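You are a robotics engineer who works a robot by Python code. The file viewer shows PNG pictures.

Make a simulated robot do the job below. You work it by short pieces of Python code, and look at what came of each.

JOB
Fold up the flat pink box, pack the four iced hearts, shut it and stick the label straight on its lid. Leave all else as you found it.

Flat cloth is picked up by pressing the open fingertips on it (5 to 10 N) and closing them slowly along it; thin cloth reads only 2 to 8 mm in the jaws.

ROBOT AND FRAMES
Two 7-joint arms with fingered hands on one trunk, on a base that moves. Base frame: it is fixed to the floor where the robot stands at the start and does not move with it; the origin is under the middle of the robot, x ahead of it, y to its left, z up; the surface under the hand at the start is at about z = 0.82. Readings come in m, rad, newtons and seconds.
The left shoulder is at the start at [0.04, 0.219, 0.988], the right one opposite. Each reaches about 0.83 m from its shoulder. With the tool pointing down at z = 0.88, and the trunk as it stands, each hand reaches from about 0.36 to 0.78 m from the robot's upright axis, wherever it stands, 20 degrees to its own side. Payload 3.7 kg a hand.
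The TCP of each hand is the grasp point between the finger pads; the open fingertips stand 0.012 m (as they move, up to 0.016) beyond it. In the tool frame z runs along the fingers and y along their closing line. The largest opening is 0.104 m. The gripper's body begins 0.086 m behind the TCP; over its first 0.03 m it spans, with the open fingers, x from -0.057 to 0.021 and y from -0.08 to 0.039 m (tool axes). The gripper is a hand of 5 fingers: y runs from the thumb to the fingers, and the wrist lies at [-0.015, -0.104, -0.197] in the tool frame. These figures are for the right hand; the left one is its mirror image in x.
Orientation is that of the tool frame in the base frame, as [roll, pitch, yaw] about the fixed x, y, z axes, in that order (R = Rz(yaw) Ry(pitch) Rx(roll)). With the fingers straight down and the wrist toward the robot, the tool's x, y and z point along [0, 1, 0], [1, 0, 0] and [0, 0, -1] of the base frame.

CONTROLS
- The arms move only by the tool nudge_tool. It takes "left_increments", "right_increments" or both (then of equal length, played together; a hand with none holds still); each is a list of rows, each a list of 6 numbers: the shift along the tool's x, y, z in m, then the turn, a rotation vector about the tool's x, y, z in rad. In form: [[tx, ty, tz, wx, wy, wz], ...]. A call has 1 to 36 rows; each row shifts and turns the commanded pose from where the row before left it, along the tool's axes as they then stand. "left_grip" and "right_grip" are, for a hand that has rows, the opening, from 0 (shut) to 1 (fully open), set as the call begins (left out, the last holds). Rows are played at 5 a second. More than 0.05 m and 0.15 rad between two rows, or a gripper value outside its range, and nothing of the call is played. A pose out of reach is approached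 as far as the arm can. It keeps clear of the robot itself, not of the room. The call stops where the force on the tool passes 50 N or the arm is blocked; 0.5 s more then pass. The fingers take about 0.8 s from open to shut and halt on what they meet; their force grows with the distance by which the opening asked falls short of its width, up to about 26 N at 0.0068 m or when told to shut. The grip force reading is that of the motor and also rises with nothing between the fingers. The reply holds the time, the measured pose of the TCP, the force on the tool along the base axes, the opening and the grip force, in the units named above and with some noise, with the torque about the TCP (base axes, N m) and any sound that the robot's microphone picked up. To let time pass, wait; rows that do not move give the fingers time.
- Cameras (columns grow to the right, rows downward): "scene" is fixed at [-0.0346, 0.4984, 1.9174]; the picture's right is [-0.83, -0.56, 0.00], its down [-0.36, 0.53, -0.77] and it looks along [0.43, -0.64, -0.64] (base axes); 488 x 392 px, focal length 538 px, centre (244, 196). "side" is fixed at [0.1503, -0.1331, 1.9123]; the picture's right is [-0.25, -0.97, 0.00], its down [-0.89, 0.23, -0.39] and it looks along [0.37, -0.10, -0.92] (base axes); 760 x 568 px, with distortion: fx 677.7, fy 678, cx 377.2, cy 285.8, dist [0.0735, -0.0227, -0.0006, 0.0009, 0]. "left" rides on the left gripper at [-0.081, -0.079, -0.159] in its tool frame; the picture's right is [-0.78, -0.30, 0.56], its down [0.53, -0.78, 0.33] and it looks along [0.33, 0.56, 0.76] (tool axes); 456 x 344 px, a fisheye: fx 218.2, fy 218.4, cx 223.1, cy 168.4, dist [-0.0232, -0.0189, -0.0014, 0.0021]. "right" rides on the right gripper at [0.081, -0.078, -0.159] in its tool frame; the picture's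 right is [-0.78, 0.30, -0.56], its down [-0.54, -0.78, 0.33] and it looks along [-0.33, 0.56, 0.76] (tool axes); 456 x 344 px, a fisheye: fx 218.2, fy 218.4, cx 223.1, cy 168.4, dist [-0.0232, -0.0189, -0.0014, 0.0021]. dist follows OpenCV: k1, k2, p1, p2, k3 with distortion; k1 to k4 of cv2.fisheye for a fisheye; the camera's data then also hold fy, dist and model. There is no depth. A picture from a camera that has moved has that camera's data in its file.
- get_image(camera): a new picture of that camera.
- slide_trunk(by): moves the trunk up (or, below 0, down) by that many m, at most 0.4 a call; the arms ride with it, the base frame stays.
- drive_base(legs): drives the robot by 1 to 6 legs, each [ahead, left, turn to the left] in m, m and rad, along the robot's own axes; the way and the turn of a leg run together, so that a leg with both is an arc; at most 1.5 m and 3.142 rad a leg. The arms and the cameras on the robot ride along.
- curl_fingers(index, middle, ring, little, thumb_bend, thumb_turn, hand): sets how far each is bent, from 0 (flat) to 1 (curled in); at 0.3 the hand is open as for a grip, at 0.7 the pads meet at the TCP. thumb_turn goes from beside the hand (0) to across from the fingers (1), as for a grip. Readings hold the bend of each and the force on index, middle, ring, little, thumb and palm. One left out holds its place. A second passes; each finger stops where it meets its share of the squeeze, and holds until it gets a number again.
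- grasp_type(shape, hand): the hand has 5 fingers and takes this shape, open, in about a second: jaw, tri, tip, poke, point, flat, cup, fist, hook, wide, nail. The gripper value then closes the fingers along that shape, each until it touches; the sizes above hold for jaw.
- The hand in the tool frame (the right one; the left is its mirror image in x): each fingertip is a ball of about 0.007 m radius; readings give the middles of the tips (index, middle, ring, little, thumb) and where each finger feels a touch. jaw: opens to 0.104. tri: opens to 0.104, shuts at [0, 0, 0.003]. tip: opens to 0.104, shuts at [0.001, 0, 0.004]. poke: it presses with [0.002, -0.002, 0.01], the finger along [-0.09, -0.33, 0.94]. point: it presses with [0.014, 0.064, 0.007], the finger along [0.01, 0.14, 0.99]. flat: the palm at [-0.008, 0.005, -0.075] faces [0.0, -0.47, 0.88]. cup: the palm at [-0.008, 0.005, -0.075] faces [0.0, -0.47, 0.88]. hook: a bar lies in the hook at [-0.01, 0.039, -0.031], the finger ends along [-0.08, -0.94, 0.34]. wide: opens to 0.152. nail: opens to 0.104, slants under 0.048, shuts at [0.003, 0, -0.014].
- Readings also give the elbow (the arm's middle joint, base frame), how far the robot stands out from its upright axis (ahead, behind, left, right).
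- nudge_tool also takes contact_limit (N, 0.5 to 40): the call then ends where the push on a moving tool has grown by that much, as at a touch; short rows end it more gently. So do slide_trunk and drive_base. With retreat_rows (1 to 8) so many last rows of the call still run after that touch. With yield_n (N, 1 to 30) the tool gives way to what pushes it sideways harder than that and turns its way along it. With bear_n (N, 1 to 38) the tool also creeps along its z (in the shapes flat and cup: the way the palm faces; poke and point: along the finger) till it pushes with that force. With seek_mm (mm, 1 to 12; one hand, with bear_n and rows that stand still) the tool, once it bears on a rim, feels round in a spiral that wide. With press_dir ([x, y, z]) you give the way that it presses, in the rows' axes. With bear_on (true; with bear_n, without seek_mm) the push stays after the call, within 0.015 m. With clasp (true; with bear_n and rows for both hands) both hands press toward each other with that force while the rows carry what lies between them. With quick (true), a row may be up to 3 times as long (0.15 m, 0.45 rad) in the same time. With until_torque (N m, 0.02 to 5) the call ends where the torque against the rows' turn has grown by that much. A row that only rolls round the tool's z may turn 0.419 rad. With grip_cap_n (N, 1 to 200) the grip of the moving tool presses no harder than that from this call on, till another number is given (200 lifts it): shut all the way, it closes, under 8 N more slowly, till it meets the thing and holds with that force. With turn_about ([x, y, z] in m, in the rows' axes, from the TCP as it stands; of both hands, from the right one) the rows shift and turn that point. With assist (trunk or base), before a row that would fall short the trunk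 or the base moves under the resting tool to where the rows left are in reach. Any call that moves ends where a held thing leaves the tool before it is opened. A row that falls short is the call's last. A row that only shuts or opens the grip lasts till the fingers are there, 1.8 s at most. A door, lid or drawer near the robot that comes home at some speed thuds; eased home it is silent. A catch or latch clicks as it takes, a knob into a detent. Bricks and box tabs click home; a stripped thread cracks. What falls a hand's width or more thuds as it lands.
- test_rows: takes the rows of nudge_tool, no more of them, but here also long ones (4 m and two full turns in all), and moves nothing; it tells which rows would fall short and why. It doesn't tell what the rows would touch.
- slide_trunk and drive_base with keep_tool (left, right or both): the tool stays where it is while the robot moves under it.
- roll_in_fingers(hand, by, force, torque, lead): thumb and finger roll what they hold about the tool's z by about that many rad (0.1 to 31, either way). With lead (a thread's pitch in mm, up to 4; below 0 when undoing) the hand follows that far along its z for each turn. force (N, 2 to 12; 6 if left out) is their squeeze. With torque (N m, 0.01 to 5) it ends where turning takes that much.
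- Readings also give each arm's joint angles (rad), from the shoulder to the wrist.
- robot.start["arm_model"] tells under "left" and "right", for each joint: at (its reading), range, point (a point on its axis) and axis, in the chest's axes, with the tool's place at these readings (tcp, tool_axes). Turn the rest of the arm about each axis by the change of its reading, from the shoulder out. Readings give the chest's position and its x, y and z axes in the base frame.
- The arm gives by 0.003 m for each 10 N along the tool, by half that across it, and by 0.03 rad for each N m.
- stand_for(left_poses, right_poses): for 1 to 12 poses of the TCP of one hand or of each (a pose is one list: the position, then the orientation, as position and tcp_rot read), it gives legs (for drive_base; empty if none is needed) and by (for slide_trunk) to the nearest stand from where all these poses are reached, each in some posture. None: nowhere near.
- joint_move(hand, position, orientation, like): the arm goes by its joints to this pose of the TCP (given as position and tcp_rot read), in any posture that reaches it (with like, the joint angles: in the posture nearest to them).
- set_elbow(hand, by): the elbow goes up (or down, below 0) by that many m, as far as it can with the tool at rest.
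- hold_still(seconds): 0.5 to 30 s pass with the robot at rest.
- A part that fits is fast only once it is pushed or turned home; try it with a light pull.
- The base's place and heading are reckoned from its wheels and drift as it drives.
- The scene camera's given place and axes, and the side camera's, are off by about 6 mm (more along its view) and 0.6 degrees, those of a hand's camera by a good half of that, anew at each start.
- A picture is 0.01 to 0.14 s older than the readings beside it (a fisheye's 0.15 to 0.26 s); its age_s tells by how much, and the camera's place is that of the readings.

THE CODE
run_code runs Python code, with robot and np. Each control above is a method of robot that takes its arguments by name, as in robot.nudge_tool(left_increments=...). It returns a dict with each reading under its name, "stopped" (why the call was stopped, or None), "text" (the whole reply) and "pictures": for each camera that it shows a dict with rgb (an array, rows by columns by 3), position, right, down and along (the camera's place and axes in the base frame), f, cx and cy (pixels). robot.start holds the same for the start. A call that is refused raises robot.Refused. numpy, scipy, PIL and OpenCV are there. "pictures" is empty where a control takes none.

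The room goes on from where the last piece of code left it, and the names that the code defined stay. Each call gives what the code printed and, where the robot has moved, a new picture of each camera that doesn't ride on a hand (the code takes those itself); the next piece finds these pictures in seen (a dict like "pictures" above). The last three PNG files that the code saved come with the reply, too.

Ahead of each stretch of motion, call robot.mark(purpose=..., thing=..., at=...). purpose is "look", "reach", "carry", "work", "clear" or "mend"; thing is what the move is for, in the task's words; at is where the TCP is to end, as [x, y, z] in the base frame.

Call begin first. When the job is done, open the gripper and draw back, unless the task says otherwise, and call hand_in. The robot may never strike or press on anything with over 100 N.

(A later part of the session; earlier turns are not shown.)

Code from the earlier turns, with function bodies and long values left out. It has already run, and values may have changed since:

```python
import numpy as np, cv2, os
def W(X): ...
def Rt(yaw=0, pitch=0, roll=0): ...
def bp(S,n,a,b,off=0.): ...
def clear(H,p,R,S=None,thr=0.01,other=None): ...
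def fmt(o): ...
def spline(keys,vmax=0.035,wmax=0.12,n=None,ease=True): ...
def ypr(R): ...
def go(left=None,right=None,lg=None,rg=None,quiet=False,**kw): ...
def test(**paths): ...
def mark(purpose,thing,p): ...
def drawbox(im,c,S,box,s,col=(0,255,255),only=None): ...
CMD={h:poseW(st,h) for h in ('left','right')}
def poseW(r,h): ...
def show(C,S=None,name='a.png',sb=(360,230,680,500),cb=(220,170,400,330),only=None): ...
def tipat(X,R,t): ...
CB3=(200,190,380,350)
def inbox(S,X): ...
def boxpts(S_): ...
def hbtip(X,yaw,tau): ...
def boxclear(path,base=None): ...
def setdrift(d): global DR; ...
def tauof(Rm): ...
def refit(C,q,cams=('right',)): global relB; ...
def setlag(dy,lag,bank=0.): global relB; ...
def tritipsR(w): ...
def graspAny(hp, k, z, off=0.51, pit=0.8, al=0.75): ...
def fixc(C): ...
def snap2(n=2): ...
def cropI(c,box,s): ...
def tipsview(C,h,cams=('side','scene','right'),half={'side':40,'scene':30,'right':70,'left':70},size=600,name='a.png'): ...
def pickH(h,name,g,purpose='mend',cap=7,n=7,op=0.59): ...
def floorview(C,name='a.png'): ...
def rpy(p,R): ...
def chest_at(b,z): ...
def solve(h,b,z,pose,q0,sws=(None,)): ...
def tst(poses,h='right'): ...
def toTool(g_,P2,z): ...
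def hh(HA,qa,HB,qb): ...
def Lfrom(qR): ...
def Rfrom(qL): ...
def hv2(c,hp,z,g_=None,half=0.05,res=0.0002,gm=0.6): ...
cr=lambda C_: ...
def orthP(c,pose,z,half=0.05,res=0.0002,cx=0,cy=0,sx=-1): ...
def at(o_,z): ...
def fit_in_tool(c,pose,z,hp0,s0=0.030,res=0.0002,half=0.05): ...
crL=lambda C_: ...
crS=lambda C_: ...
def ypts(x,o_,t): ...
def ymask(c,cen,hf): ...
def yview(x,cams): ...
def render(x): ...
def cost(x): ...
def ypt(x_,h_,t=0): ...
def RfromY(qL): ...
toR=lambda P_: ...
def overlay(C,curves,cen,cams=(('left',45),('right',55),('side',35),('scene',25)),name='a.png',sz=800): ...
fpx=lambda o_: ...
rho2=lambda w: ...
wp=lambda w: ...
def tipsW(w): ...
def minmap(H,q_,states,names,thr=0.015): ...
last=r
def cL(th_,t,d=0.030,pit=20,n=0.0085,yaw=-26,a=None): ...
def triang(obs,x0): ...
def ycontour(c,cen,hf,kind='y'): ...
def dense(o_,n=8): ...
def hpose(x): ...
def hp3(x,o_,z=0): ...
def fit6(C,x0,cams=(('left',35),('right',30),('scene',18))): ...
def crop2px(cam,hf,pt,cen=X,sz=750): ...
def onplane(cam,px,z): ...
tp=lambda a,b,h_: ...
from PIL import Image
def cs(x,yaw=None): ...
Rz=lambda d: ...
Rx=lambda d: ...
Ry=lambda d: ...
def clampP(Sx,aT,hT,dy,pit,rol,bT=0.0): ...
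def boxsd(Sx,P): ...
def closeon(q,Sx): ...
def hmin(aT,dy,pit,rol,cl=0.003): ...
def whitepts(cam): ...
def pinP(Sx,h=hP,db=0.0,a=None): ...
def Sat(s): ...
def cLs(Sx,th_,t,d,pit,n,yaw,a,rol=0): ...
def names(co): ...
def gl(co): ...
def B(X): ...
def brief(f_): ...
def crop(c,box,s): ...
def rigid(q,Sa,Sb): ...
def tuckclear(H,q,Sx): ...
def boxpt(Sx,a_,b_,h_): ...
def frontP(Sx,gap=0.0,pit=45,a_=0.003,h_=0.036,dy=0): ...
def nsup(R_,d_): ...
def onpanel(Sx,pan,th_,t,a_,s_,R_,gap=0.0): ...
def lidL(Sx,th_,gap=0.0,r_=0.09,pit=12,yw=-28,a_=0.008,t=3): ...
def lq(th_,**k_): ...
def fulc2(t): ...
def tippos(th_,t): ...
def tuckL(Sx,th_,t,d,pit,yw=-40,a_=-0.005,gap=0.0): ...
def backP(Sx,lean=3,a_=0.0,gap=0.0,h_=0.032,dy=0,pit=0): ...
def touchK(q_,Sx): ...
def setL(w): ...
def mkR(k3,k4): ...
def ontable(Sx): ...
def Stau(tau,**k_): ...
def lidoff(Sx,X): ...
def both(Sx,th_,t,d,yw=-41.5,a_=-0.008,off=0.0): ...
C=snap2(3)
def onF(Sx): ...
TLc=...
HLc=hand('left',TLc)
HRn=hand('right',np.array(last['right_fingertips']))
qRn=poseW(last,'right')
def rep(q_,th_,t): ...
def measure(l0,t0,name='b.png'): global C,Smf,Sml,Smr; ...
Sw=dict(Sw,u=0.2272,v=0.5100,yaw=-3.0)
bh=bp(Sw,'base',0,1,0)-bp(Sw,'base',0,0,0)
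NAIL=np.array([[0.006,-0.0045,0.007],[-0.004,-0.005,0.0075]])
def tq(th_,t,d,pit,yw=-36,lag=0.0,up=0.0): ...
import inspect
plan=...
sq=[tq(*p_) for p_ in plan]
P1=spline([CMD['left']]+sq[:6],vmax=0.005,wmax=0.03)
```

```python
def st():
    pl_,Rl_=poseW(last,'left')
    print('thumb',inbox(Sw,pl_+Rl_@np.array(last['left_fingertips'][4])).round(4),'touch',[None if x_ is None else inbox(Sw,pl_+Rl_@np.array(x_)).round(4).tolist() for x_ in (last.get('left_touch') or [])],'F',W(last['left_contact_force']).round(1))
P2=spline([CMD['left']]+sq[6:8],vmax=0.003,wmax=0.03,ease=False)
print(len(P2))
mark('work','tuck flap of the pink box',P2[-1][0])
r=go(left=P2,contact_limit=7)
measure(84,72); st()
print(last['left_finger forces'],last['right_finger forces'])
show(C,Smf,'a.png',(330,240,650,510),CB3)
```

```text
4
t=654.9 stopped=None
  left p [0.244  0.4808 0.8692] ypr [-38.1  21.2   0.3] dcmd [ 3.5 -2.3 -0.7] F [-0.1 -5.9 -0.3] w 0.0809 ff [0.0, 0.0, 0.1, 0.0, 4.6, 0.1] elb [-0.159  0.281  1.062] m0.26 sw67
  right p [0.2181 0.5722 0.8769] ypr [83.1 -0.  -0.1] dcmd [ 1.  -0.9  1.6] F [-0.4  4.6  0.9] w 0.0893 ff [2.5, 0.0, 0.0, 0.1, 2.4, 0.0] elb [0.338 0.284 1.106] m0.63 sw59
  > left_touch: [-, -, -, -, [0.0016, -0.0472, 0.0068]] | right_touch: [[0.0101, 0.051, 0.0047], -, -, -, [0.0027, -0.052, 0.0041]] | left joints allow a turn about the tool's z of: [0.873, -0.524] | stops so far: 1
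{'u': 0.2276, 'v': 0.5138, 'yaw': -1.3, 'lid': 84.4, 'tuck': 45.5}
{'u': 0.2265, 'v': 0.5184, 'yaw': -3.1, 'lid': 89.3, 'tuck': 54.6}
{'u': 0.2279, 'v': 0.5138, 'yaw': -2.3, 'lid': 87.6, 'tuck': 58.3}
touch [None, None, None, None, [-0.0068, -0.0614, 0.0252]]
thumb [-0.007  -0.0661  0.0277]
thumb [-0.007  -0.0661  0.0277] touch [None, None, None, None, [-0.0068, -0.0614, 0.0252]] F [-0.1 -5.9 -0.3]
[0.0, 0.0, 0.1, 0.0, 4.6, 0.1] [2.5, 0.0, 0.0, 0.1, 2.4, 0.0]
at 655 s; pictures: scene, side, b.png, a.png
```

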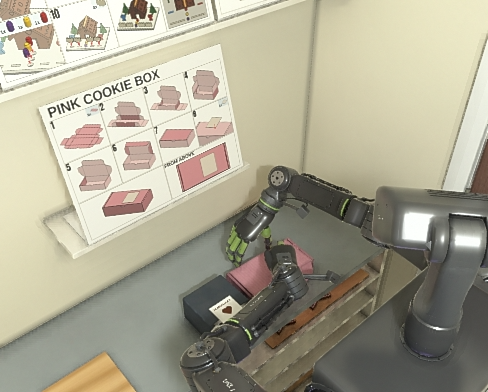

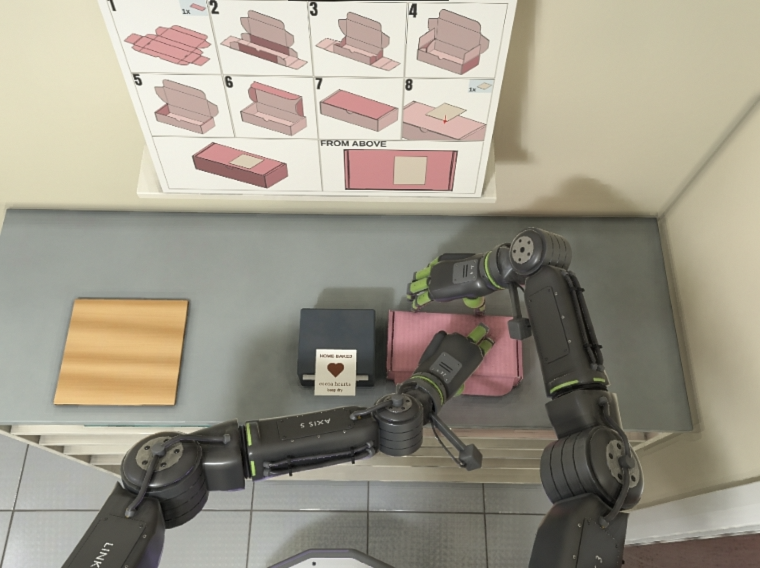

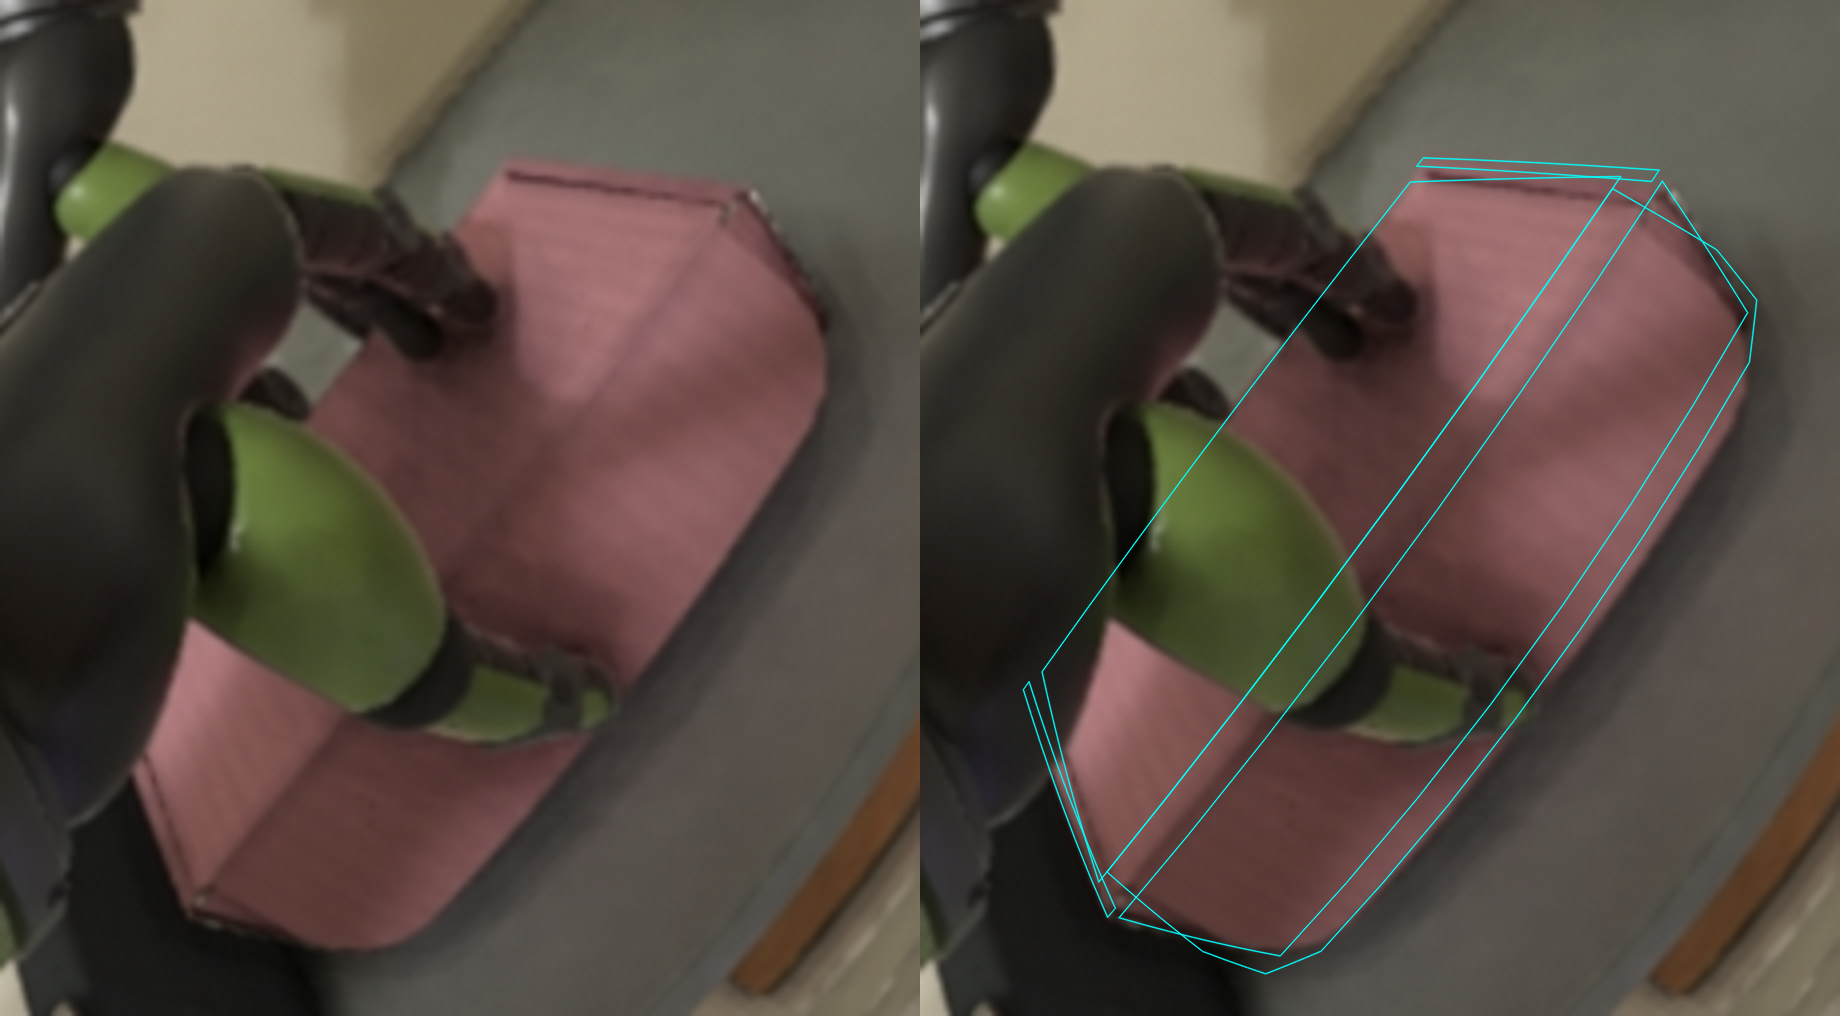

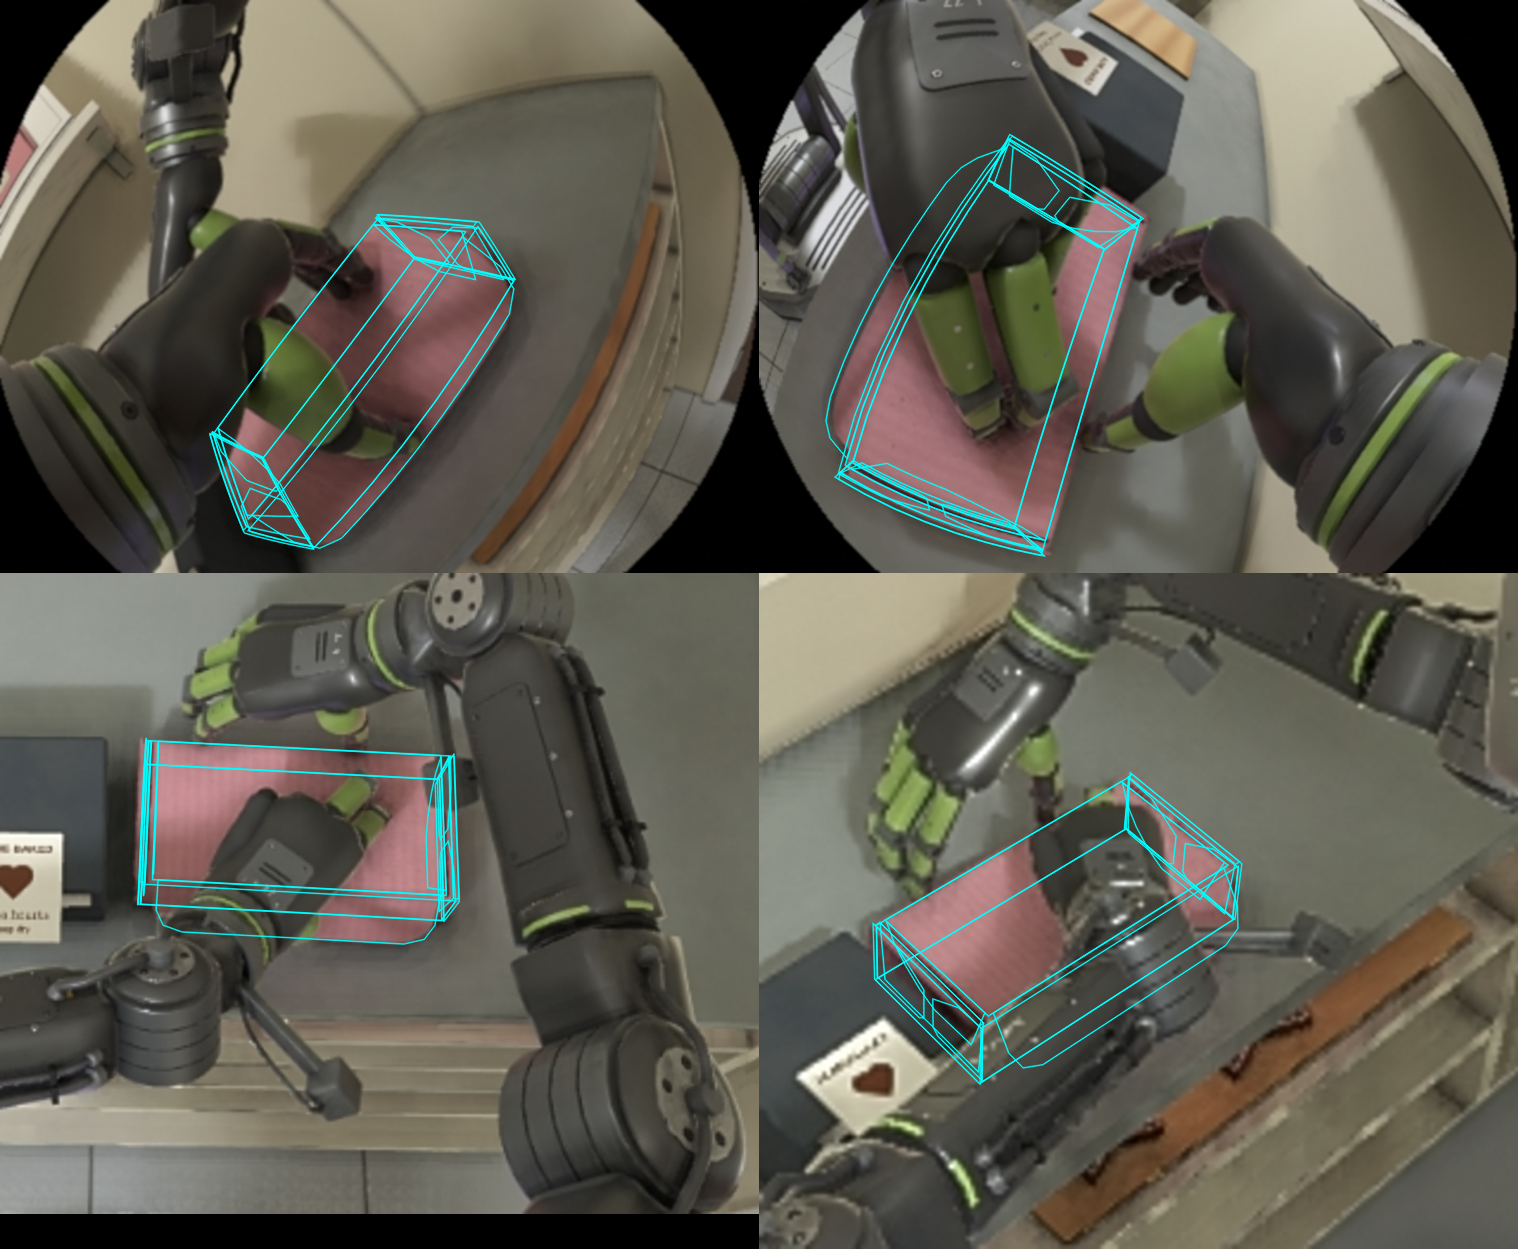

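```python
C_prev=C
def stepL(db,dz,n=2,dyaw=0,dpit=0,da=0,**kw):
    p0,R0=CMD['left']; X0=p0+R0@TLc[4]; y_,p_,r_=ypr(R0)
    ah=np.array([bh[1],-bh[0],0])
    P=[tipat(X0+(bh*db+ah*da+np.array([0,0,dz]))*k/n,Rt(y_+dyaw*k/n,p_+dpit*k/n,r_),TLc[4]) for k in range(1,n+1)]
    mark('work','tuck flap of the pink box',P[-1][0])
    return go(left=P,**kw)
print(bh)
r=stepL(0.0015,0.0035,n=3,contact_limit=6)
measure(85,64); st()
print(last['left_finger forces'],last['right_finger forces'])
def cmp2(c0,c1,bx,s,name): Image.fromarray(np.hstack([crop(c0,bx,s),crop(c1,bx,s)])).save(name)
cmp2(C_prev['right'],C['right'],(0,80,240,344),4,'a.png')
cmp2(C_prev['left'],C['left'],(100,90,330,344),4,'b.png')
```

```text
[0.0523 0.9986 0.    ]
t=656.0 stopped=None
  left p [0.2435 0.4829 0.8706] ypr [-38.   21.2   0.4] dcmd [ 2.9 -1.8 -2.8] F [ 0.5 -6.6  0.4] w 0.0799 ff [0.1, 0.1, 0.0, 0.1, 5.8, 0.0] elb [-0.161  0.284  1.067] m0.27 sw67
  right p [0.2182 0.5724 0.8772] ypr [83. -0. -0.] dcmd [ 1.1 -0.8  1.9] F [0.1 5.5 0.3] w 0.0888 ff [3.3, 0.0, 0.1, 0.0, 2.9, 0.0] elb [0.338 0.284 1.106] m0.64 sw59
  > left_touch: [-, -, -, -, [0.0032, -0.0444, 0.0069]] | right_touch: [[0.0091, 0.0518, 0.0044], -, -, -, [0.0023, -0.0518, 0.0041]] | left joints allow a turn about the tool's z of: [0.873, -0.524] | stops so far: 1
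{'u': 0.2296, 'v': 0.5191, 'yaw': -3.8, 'lid': 96.8, 'tuck': 58.6}
{'u': 0.2267, 'v': 0.5112, 'yaw': -3.4, 'lid': 88.9, 'tuck': 64.0}
{'u': 0.2285, 'v': 0.5142, 'yaw': -2.5, 'lid': 86.3, 'tuck': 232.6}
touch [None, None, None, None, [-0.0071, -0.0564, 0.0275]]
thumb [-0.0077 -0.0611  0.0299]
thumb [-0.0077 -0.0611  0.0299] touch [None, None, None, None, [-0.0071, -0.0564, 0.0275]] F [ 0.5 -6.6  0.4]
[0.1, 0.1, 0.0, 0.1, 5.8, 0.0] [3.3, 0.0, 0.1, 0.0, 2.9, 0.0]
at 656 s; pictures: scene, side, a.png, b.png
```

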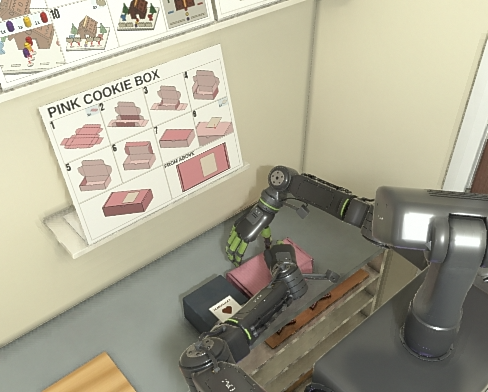

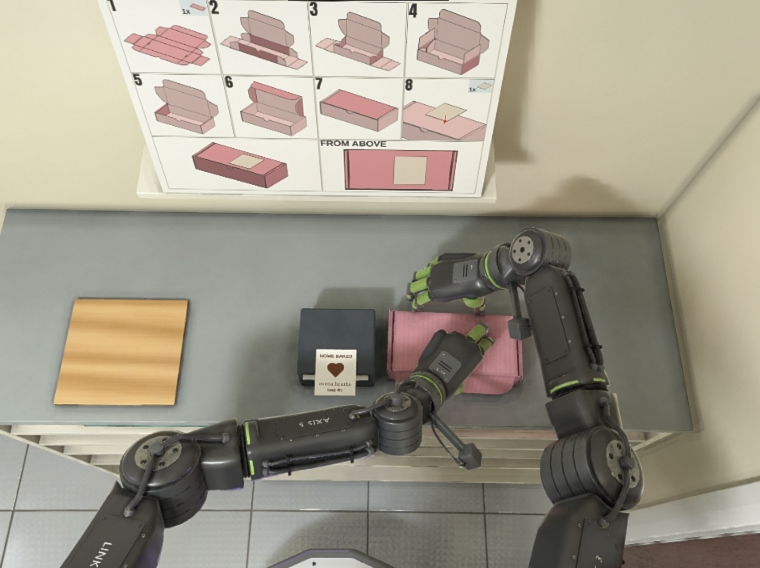

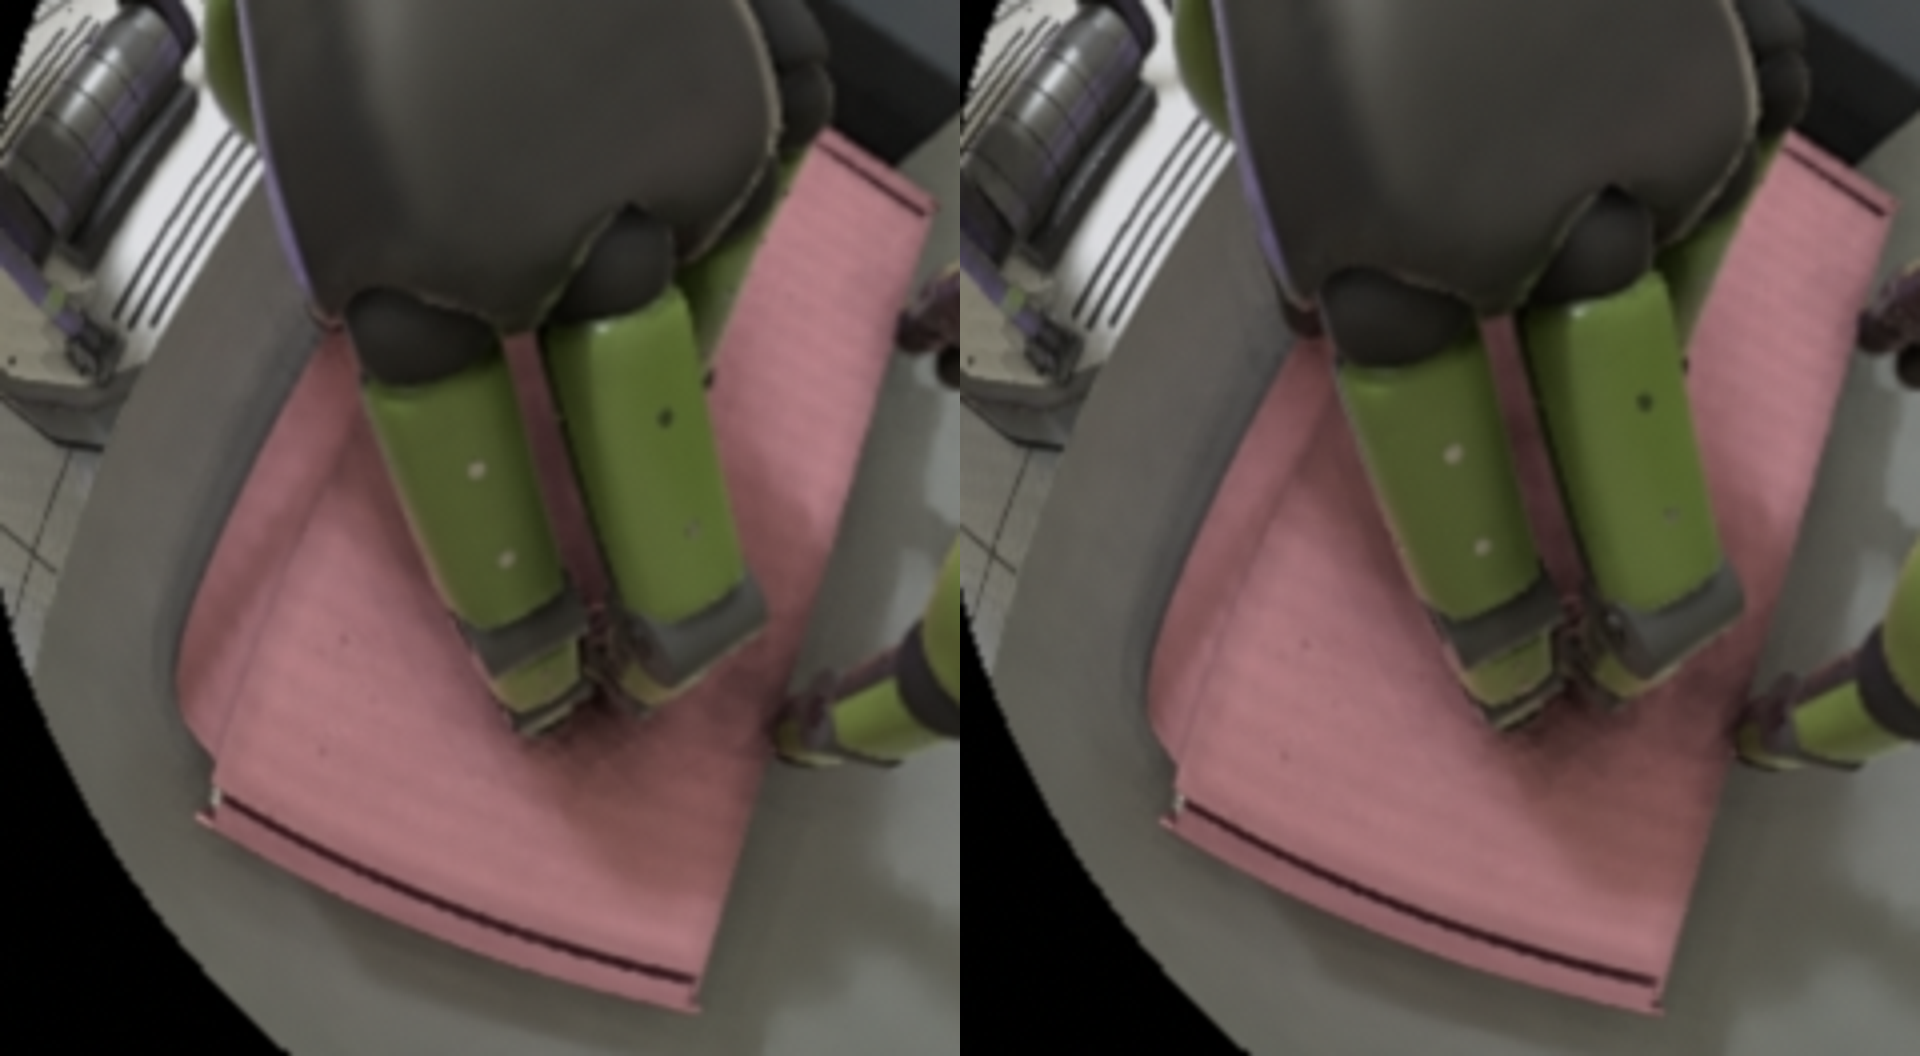

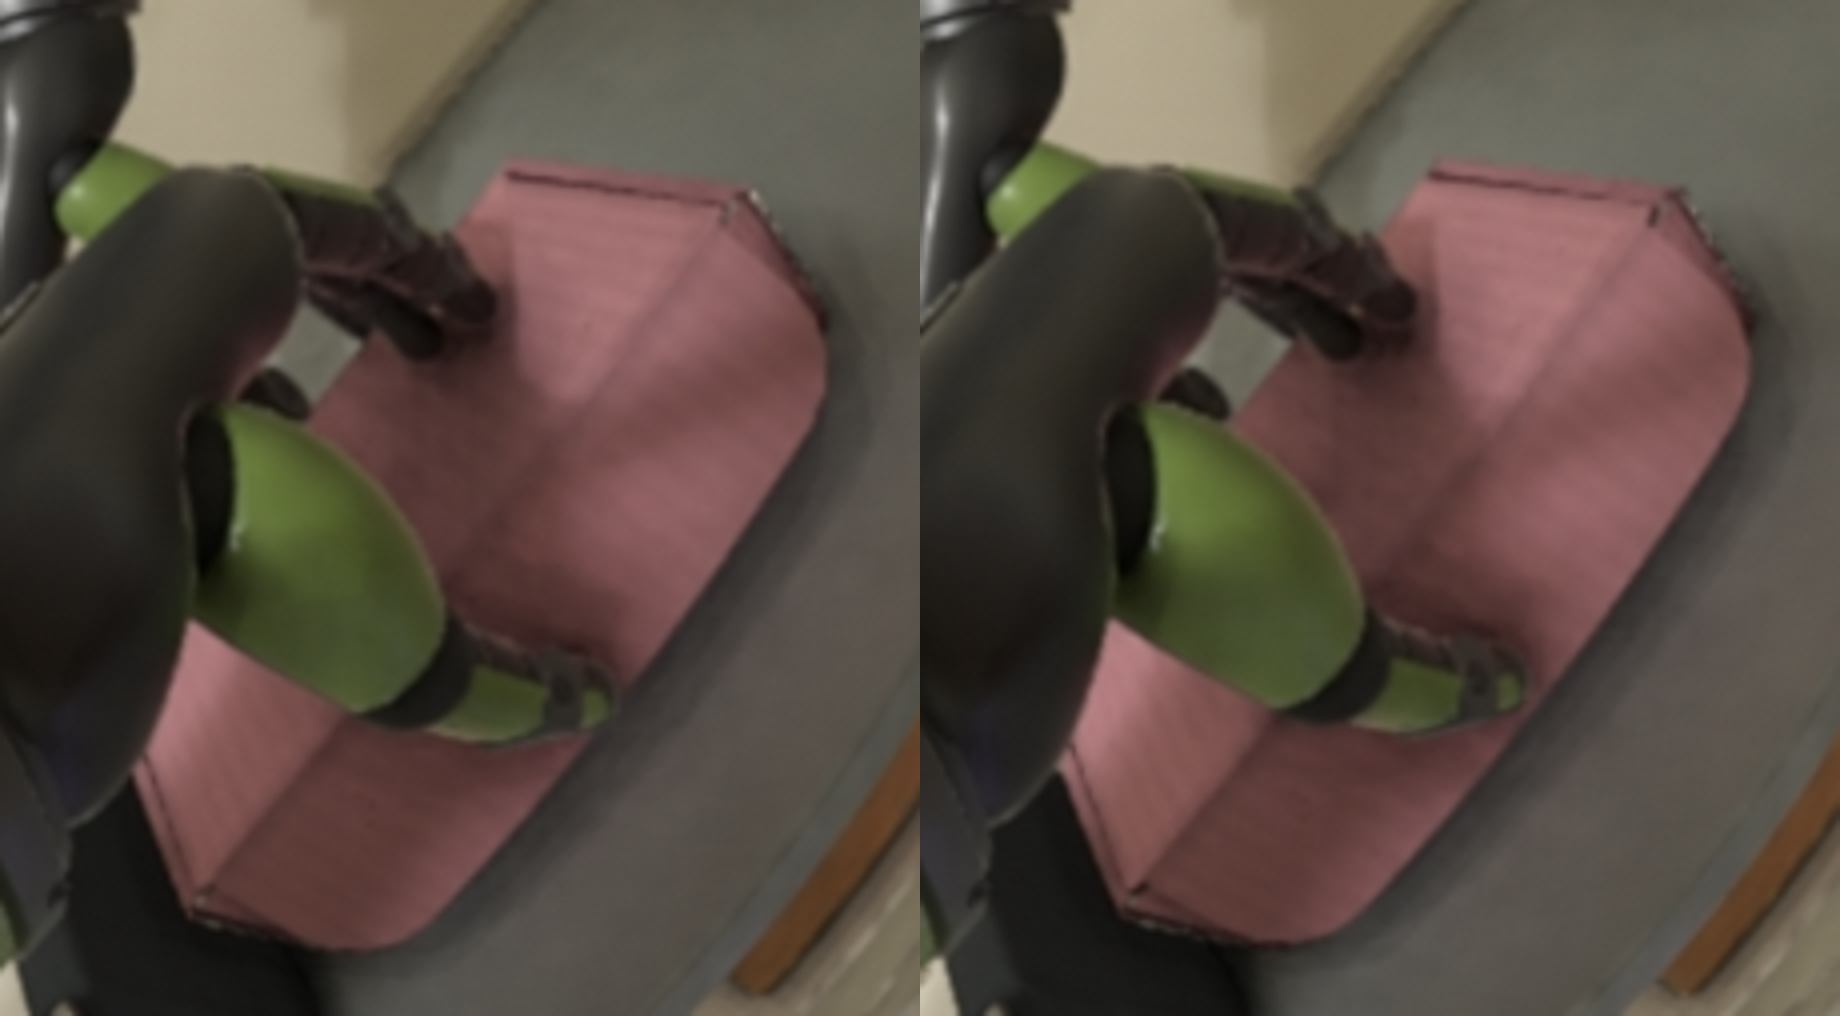

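```python
def ov(Sx,name='b.png',cam='left',bx=(110,110,330,344),s=5,only=('lid','tuck','sR','sL','F')):
    im0=crop(C[cam],bx,s); im1=im0.copy(); drawbox(im1,C[cam],Sx,bx,s,only=only)
    Image.fromarray(np.hstack([im0,im1])).save(name)
S1=dict(Sw,u=0.2285,v=0.5142,yaw=-2.3,lid=88,tuck=65)
ov(S1)
ov(dict(S1,u=0.2267,v=0.518,yaw=-3.2),'a.png','right',(0,80,240,344),4)
ov(S1,'c.png','side',(380,290,540,420),6)
```

```text
at 656 s; pictures: a.png, c.png
```

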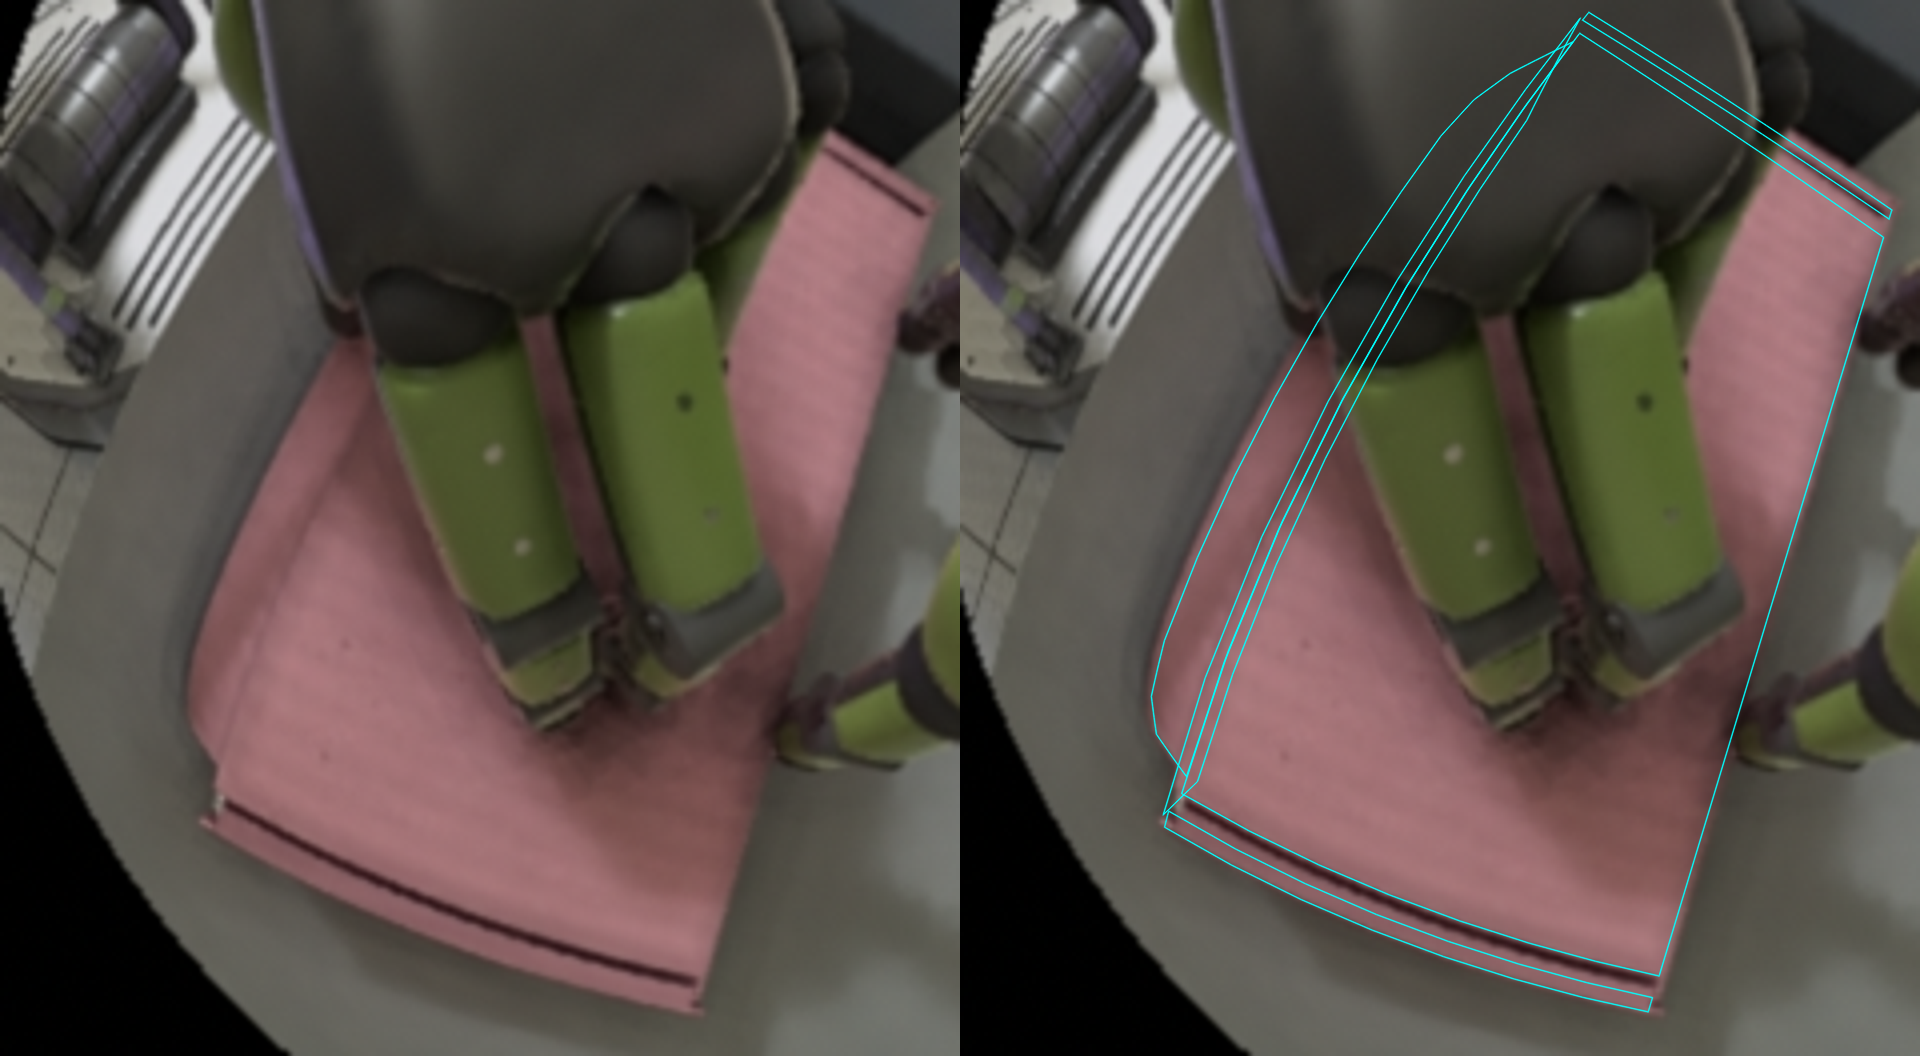

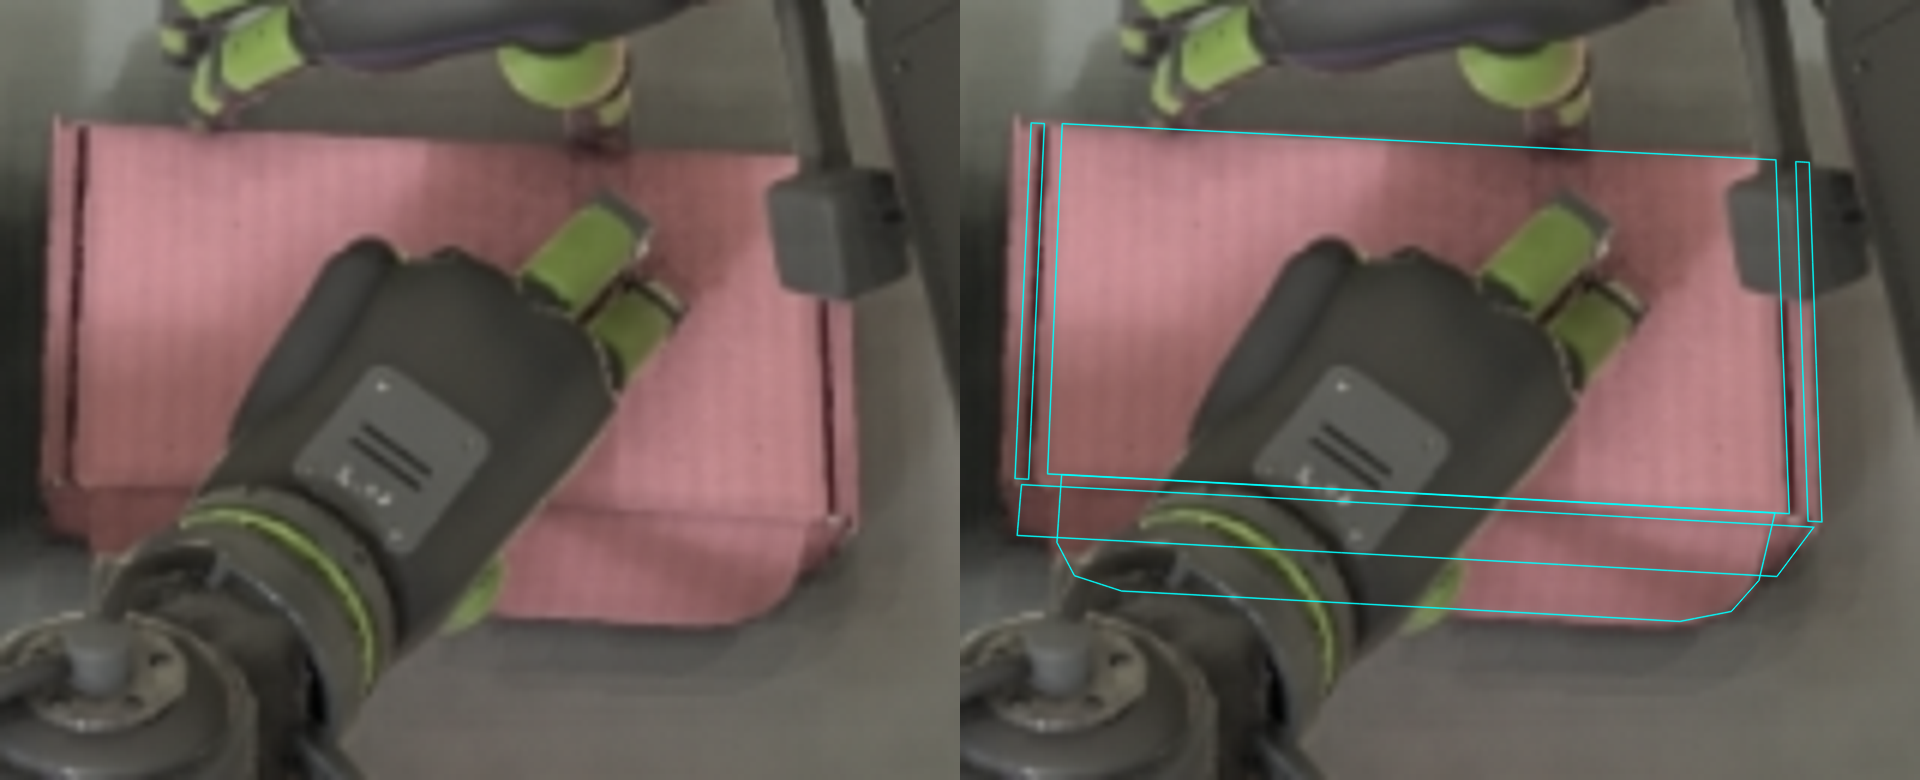

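```python
ov(S1,'d.png')
for th_,t_ in [(88,65),(87,66),(89,63)]:
    Sy=dict(S1,lid=th_,tuck=t_); pl_,Rl_=poseW(last,'left'); X=pl_+Rl_@np.array(last['left_fingertips'][4]); Xt=pl_+Rl_@np.array(last['left_touch'][4])
    o_=bp(Sy,'tuck',0,0.2003,0); e_=(bp(Sy,'tuck',0,0.2103,0)-o_)/0.01; n_=bp(Sy,'tuck',0,0.2003,-1)-o_
    print(th_,t_,'centre d,n',round((X-o_)@e_,4),round((X-o_)@n_,4),'touch',round((Xt-o_)@e_,4),round((Xt-o_)@n_,4))
```

```text
88 65 centre d,n 0.0272 0.0053 touch 0.0273 -0.0001
87 66 centre d,n 0.0288 0.0045 touch 0.0289 -0.0008
89 63 centre d,n 0.0257 0.0056 touch 0.0257 0.0002
at 656 s; pictures: none, as the robot has not moved
```

View d.png

```text
The path d.png is not an absolute path, it should start with `/`. Maybe you meant /d.png?
```

```python
import os; print(os.getcwd())
ov(S1,'b.png',s=4)
```

```text
/workdir/runs/start0
at 656 s; pictures: b.png
```

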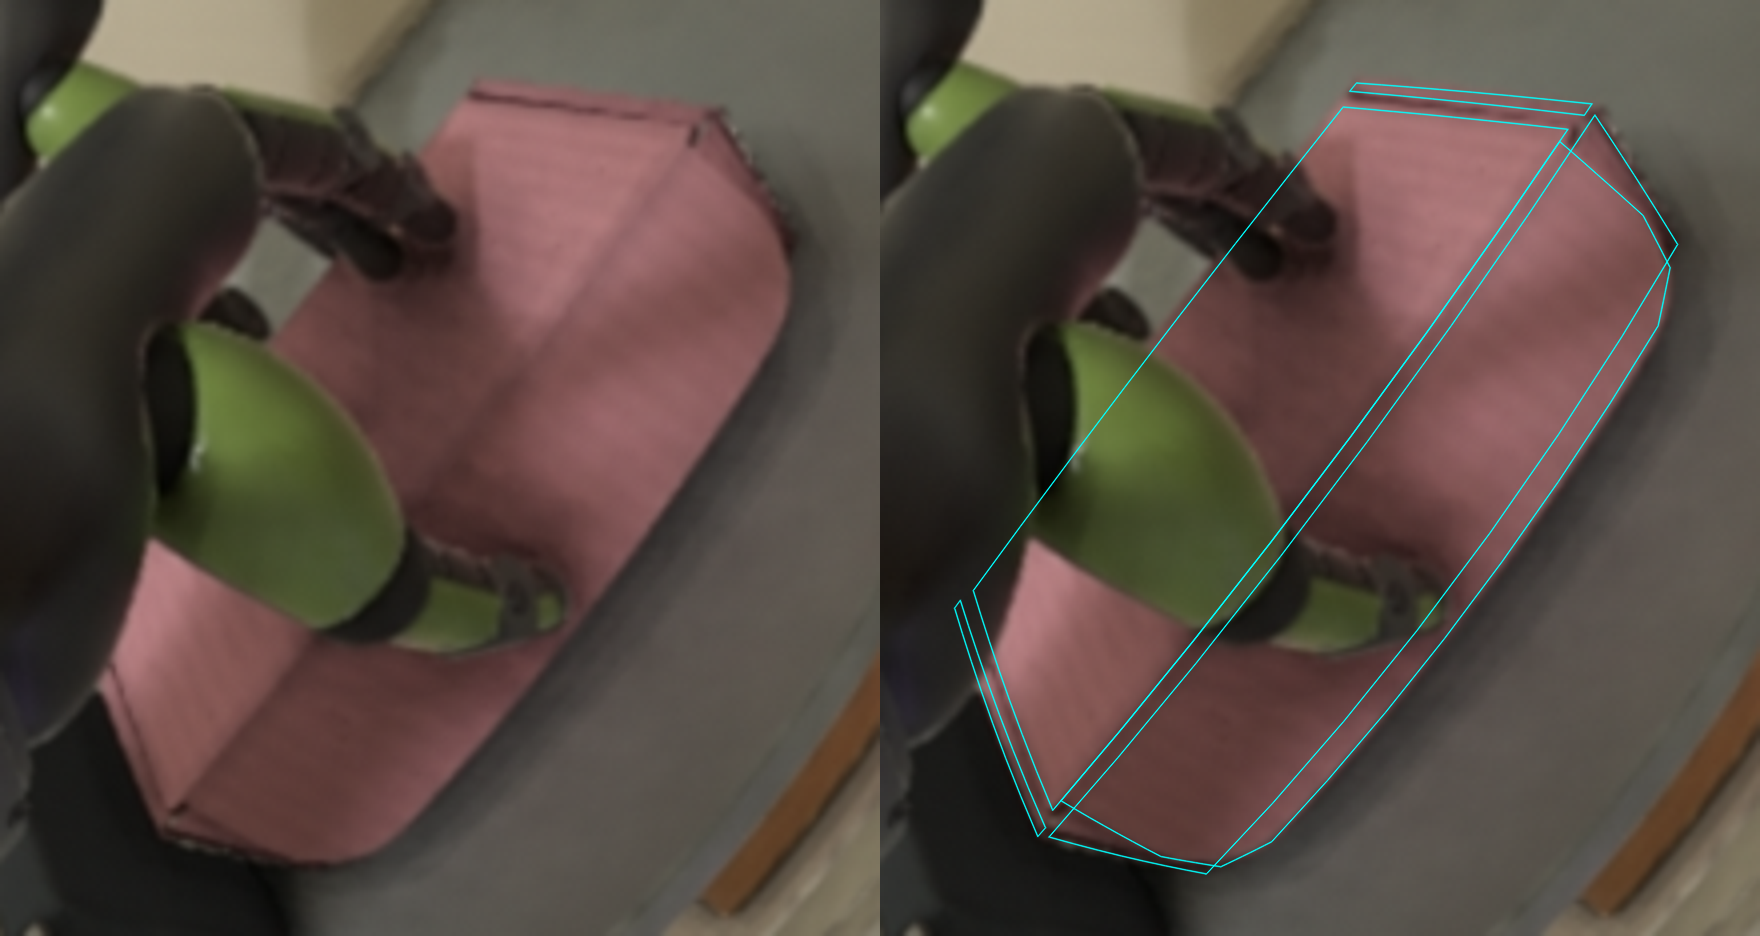

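```python
Sw0=dict(Sw)
Sw.update(u=0.2280,v=0.5142,yaw=-2.4)
qRn=poseW(last,'right')
print(NAIL.round(4)); print(TLc[4], last['left_fingertips'][4])
for yw in (-36,-30,-42):
  for pit in (22,28,34):
    out=[]
    for th_,t_ in [(88,65),(82,80),(75,90),(63,102)]:
        q_=tq(th_,t_,0.029,pit,yw,0.001); rp=rep(q_,th_,t_)
        cl=clear(HLc,*q_,dict(Sw,lid=th_,tuck=t_),0.012)
        out.append((rp[1],rp[2],rp[3]))
    print(yw,pit,out, fmt(cl))
```

```text
[[ 0.006  -0.0045  0.007 ]
 [-0.004  -0.005   0.0075]]
[-0.0004 -0.0482  0.0034] [0.001, -0.0475, 0.0031]
-36 22 [('nail 5.7', 'finger 6.4', 19.1), ('nail 4.6', 'finger 10.9', 14.3), ('nail 4.2', 'finger 18.6', 10.8), ('nail 4.2', 'finger 32.1', 6.0)] F/thumb:10 lid/thumb:12 tuck/thumb:-1
-36 28 [('nail 6.4', 'finger 15.9', 24.4), ('nail 5.3', 'finger 20.0', 19.4), ('nail 5.0', 'finger 27.1', 15.6), ('nail 5.0', 'finger 39.4', 9.1)] F/thumb:10 tuck/thumb:-1
-36 34 [('nail 7.0', 'finger 25.2', 30.9), ('nail 6.0', 'finger 28.6', 25.4), ('nail 5.6', 'finger 35.1', 21.2), ('nail 5.6', 'finger 46.0', 13.1)] F/thumb:10 tuck/thumb:-1
-30 22 [('nail 5.1', 'finger 6.5', 14.2), ('nail 4.0', 'finger 11.4', 8.6), ('nail 3.7', 'finger 19.6', 4.1), ('nail 3.7', 'finger 33.9', -2.3)] F/thumb:10 lid/thumb:12 tuck/thumb:-1
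-30 28 [('nail 5.9', 'finger 16.0', 20.1), ('nail 4.8', 'finger 20.5', 14.5), ('nail 4.4', 'finger 28.1', 9.9), ('nail 4.4', 'finger 41.1', 2.9)] F/thumb:10 tuck/thumb:-1
-30 34 [('nail 6.5', 'finger 25.1', 27.0), ('nail 5.5', 'finger 29.1', 21.4), ('nail 5.1', 'finger 36.0', 16.7), ('nail 5.1', 'finger 47.6', 8.6)] F/thumb:10 tuck/thumb:-1
-42 22 [('nail 6.2', 'finger 6.3', 26.1), ('nail 5.2', 'finger 10.2', 21.8), ('nail 4.8', 'finger 17.3', 19.1), ('nail 4.8', 'finger 29.8', 14.5)] F/thumb:10 lid/thumb:11 tuck/thumb:-1
-42 28 [('nail 6.8', 'finger 15.9', 30.7), ('nail 5.8', 'finger 19.4', 25.9), ('nail 5.5', 'finger 25.9', 22.7), ('nail 5.5', 'finger 37.2', 15.3)] F/thumb:10 tuck/thumb:-1
-42 34 [('nail 7.4', 'finger 25.2', 36.2), ('nail 6.5', 'finger 28.0', 30.7), ('nail 6.1', 'finger 34.0', 27.0), ('nail 6.1', 'finger 44.0', 18.0)] F/thumb:10 tuck/thumb:-1
at 656 s; pictures: none, as the robot has not moved
```

```python
def bearL(db,dz,n,F,n0=0,dyaw=0,dpit=0,**kw):
    p0,R0=CMD['left']; X0=p0+R0@TLc[4]; y_,p_,r_=ypr(R0)
    P=[CMD['left']]*n0+[tipat(X0+(bh*db+np.array([0,0,dz]))*k/n,Rt(y_+dyaw*k/n,p_+dpit*k/n,r_),TLc[4]) for k in range(1,n+1)]
    mark('work','tuck flap of the pink box',P[-1][0])
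    return go(left=P,bear_n=F,press_dir=[float(x) for x in R0.T@bh],**kw)
def dn(Sy):
    pl_,Rl_=poseW(last,'left'); X=pl_+Rl_@np.array(last['left_fingertips'][4])
    o_=bp(Sy,'tuck',0,0.2003,0); e_=(bp(Sy,'tuck',0,0.2103,0)-o_)/0.01; n_=bp(Sy,'tuck',0,0.2003,-1)-o_
    return round((X-o_)@e_,4),round((X-o_)@n_,4)
C_prev=C
r=bearL(0.002,0.005,7,4.4,n0=2)
print(last['text'][:300])
C=snap2(3); st()
print(last['left_finger forces'],last['right_finger forces'])
cmp2(C_prev['right'],C['right'],(0,80,240,344),4,'a.png')
ov(dict(Sw,lid=85,tuck=70),'b.png',s=4)
```

```text
t=658.3 stopped=None
  left p [0.2419 0.4815 0.876 ] ypr [-38.2  21.3   0.3] dcmd [ 1.2 -5.1 -2.4] F [ 0.1 -4.3  0. ] w 0.0813 ff [0.1, 0.0, 0.0, 0.0, 3.8, 0.0] elb [-0.161  0.285  1.067] m0.27 sw67
  right p [0.2179 0.5721 0.8769] ypr [83.  -0.  -0.1] dcmd [ 0.9 -1.1  1.6] F [-0.5  4.4  1.1] w 0.0888 ff [2.8, 0.0, 0.0, 0.1, 2.2, 0.0] elb [0.34  0.281 1.105] m0.64 sw59
  > left_touch: [-, -, -, -, [0.0037, -0.0439, 0.0073]] | right_touch: [[0.0101, 0.0521, 0.0033], -, -, -, [0.0031, -0.0518, 0.004]] | left joints allow a turn about the tool's z of: [0.873, -0.524] | stops so far: 1
time_s: 658.3
left_position: [0.4071, -0.3545, 0.876]
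left_tcp_rot: [2.77, 0.005, 0.654]
left_contact_force: [-4.2, 1.0, 0.0]
left_moment: [-0.02, 0.13, 0.15]
left_gripper_width: 0.0813
left_grasp_force: 0.1
left_shape: tri
left_bend: [0.39, 0.39, 0.95, 0.96, 0.39, 0.99]
left_finger forces: [0.1, 0.
thumb [-0.0095 -0.0672  0.0351] touch [None, None, None, None, [-0.01, -0.061, 0.0326]] F [ 0.1 -4.3  0. ]
[0.1, 0.0, 0.0, 0.0, 3.8, 0.0] [2.8, 0.0, 0.0, 0.1, 2.2, 0.0]
at 658 s; pictures: scene, side, a.png, b.png
```

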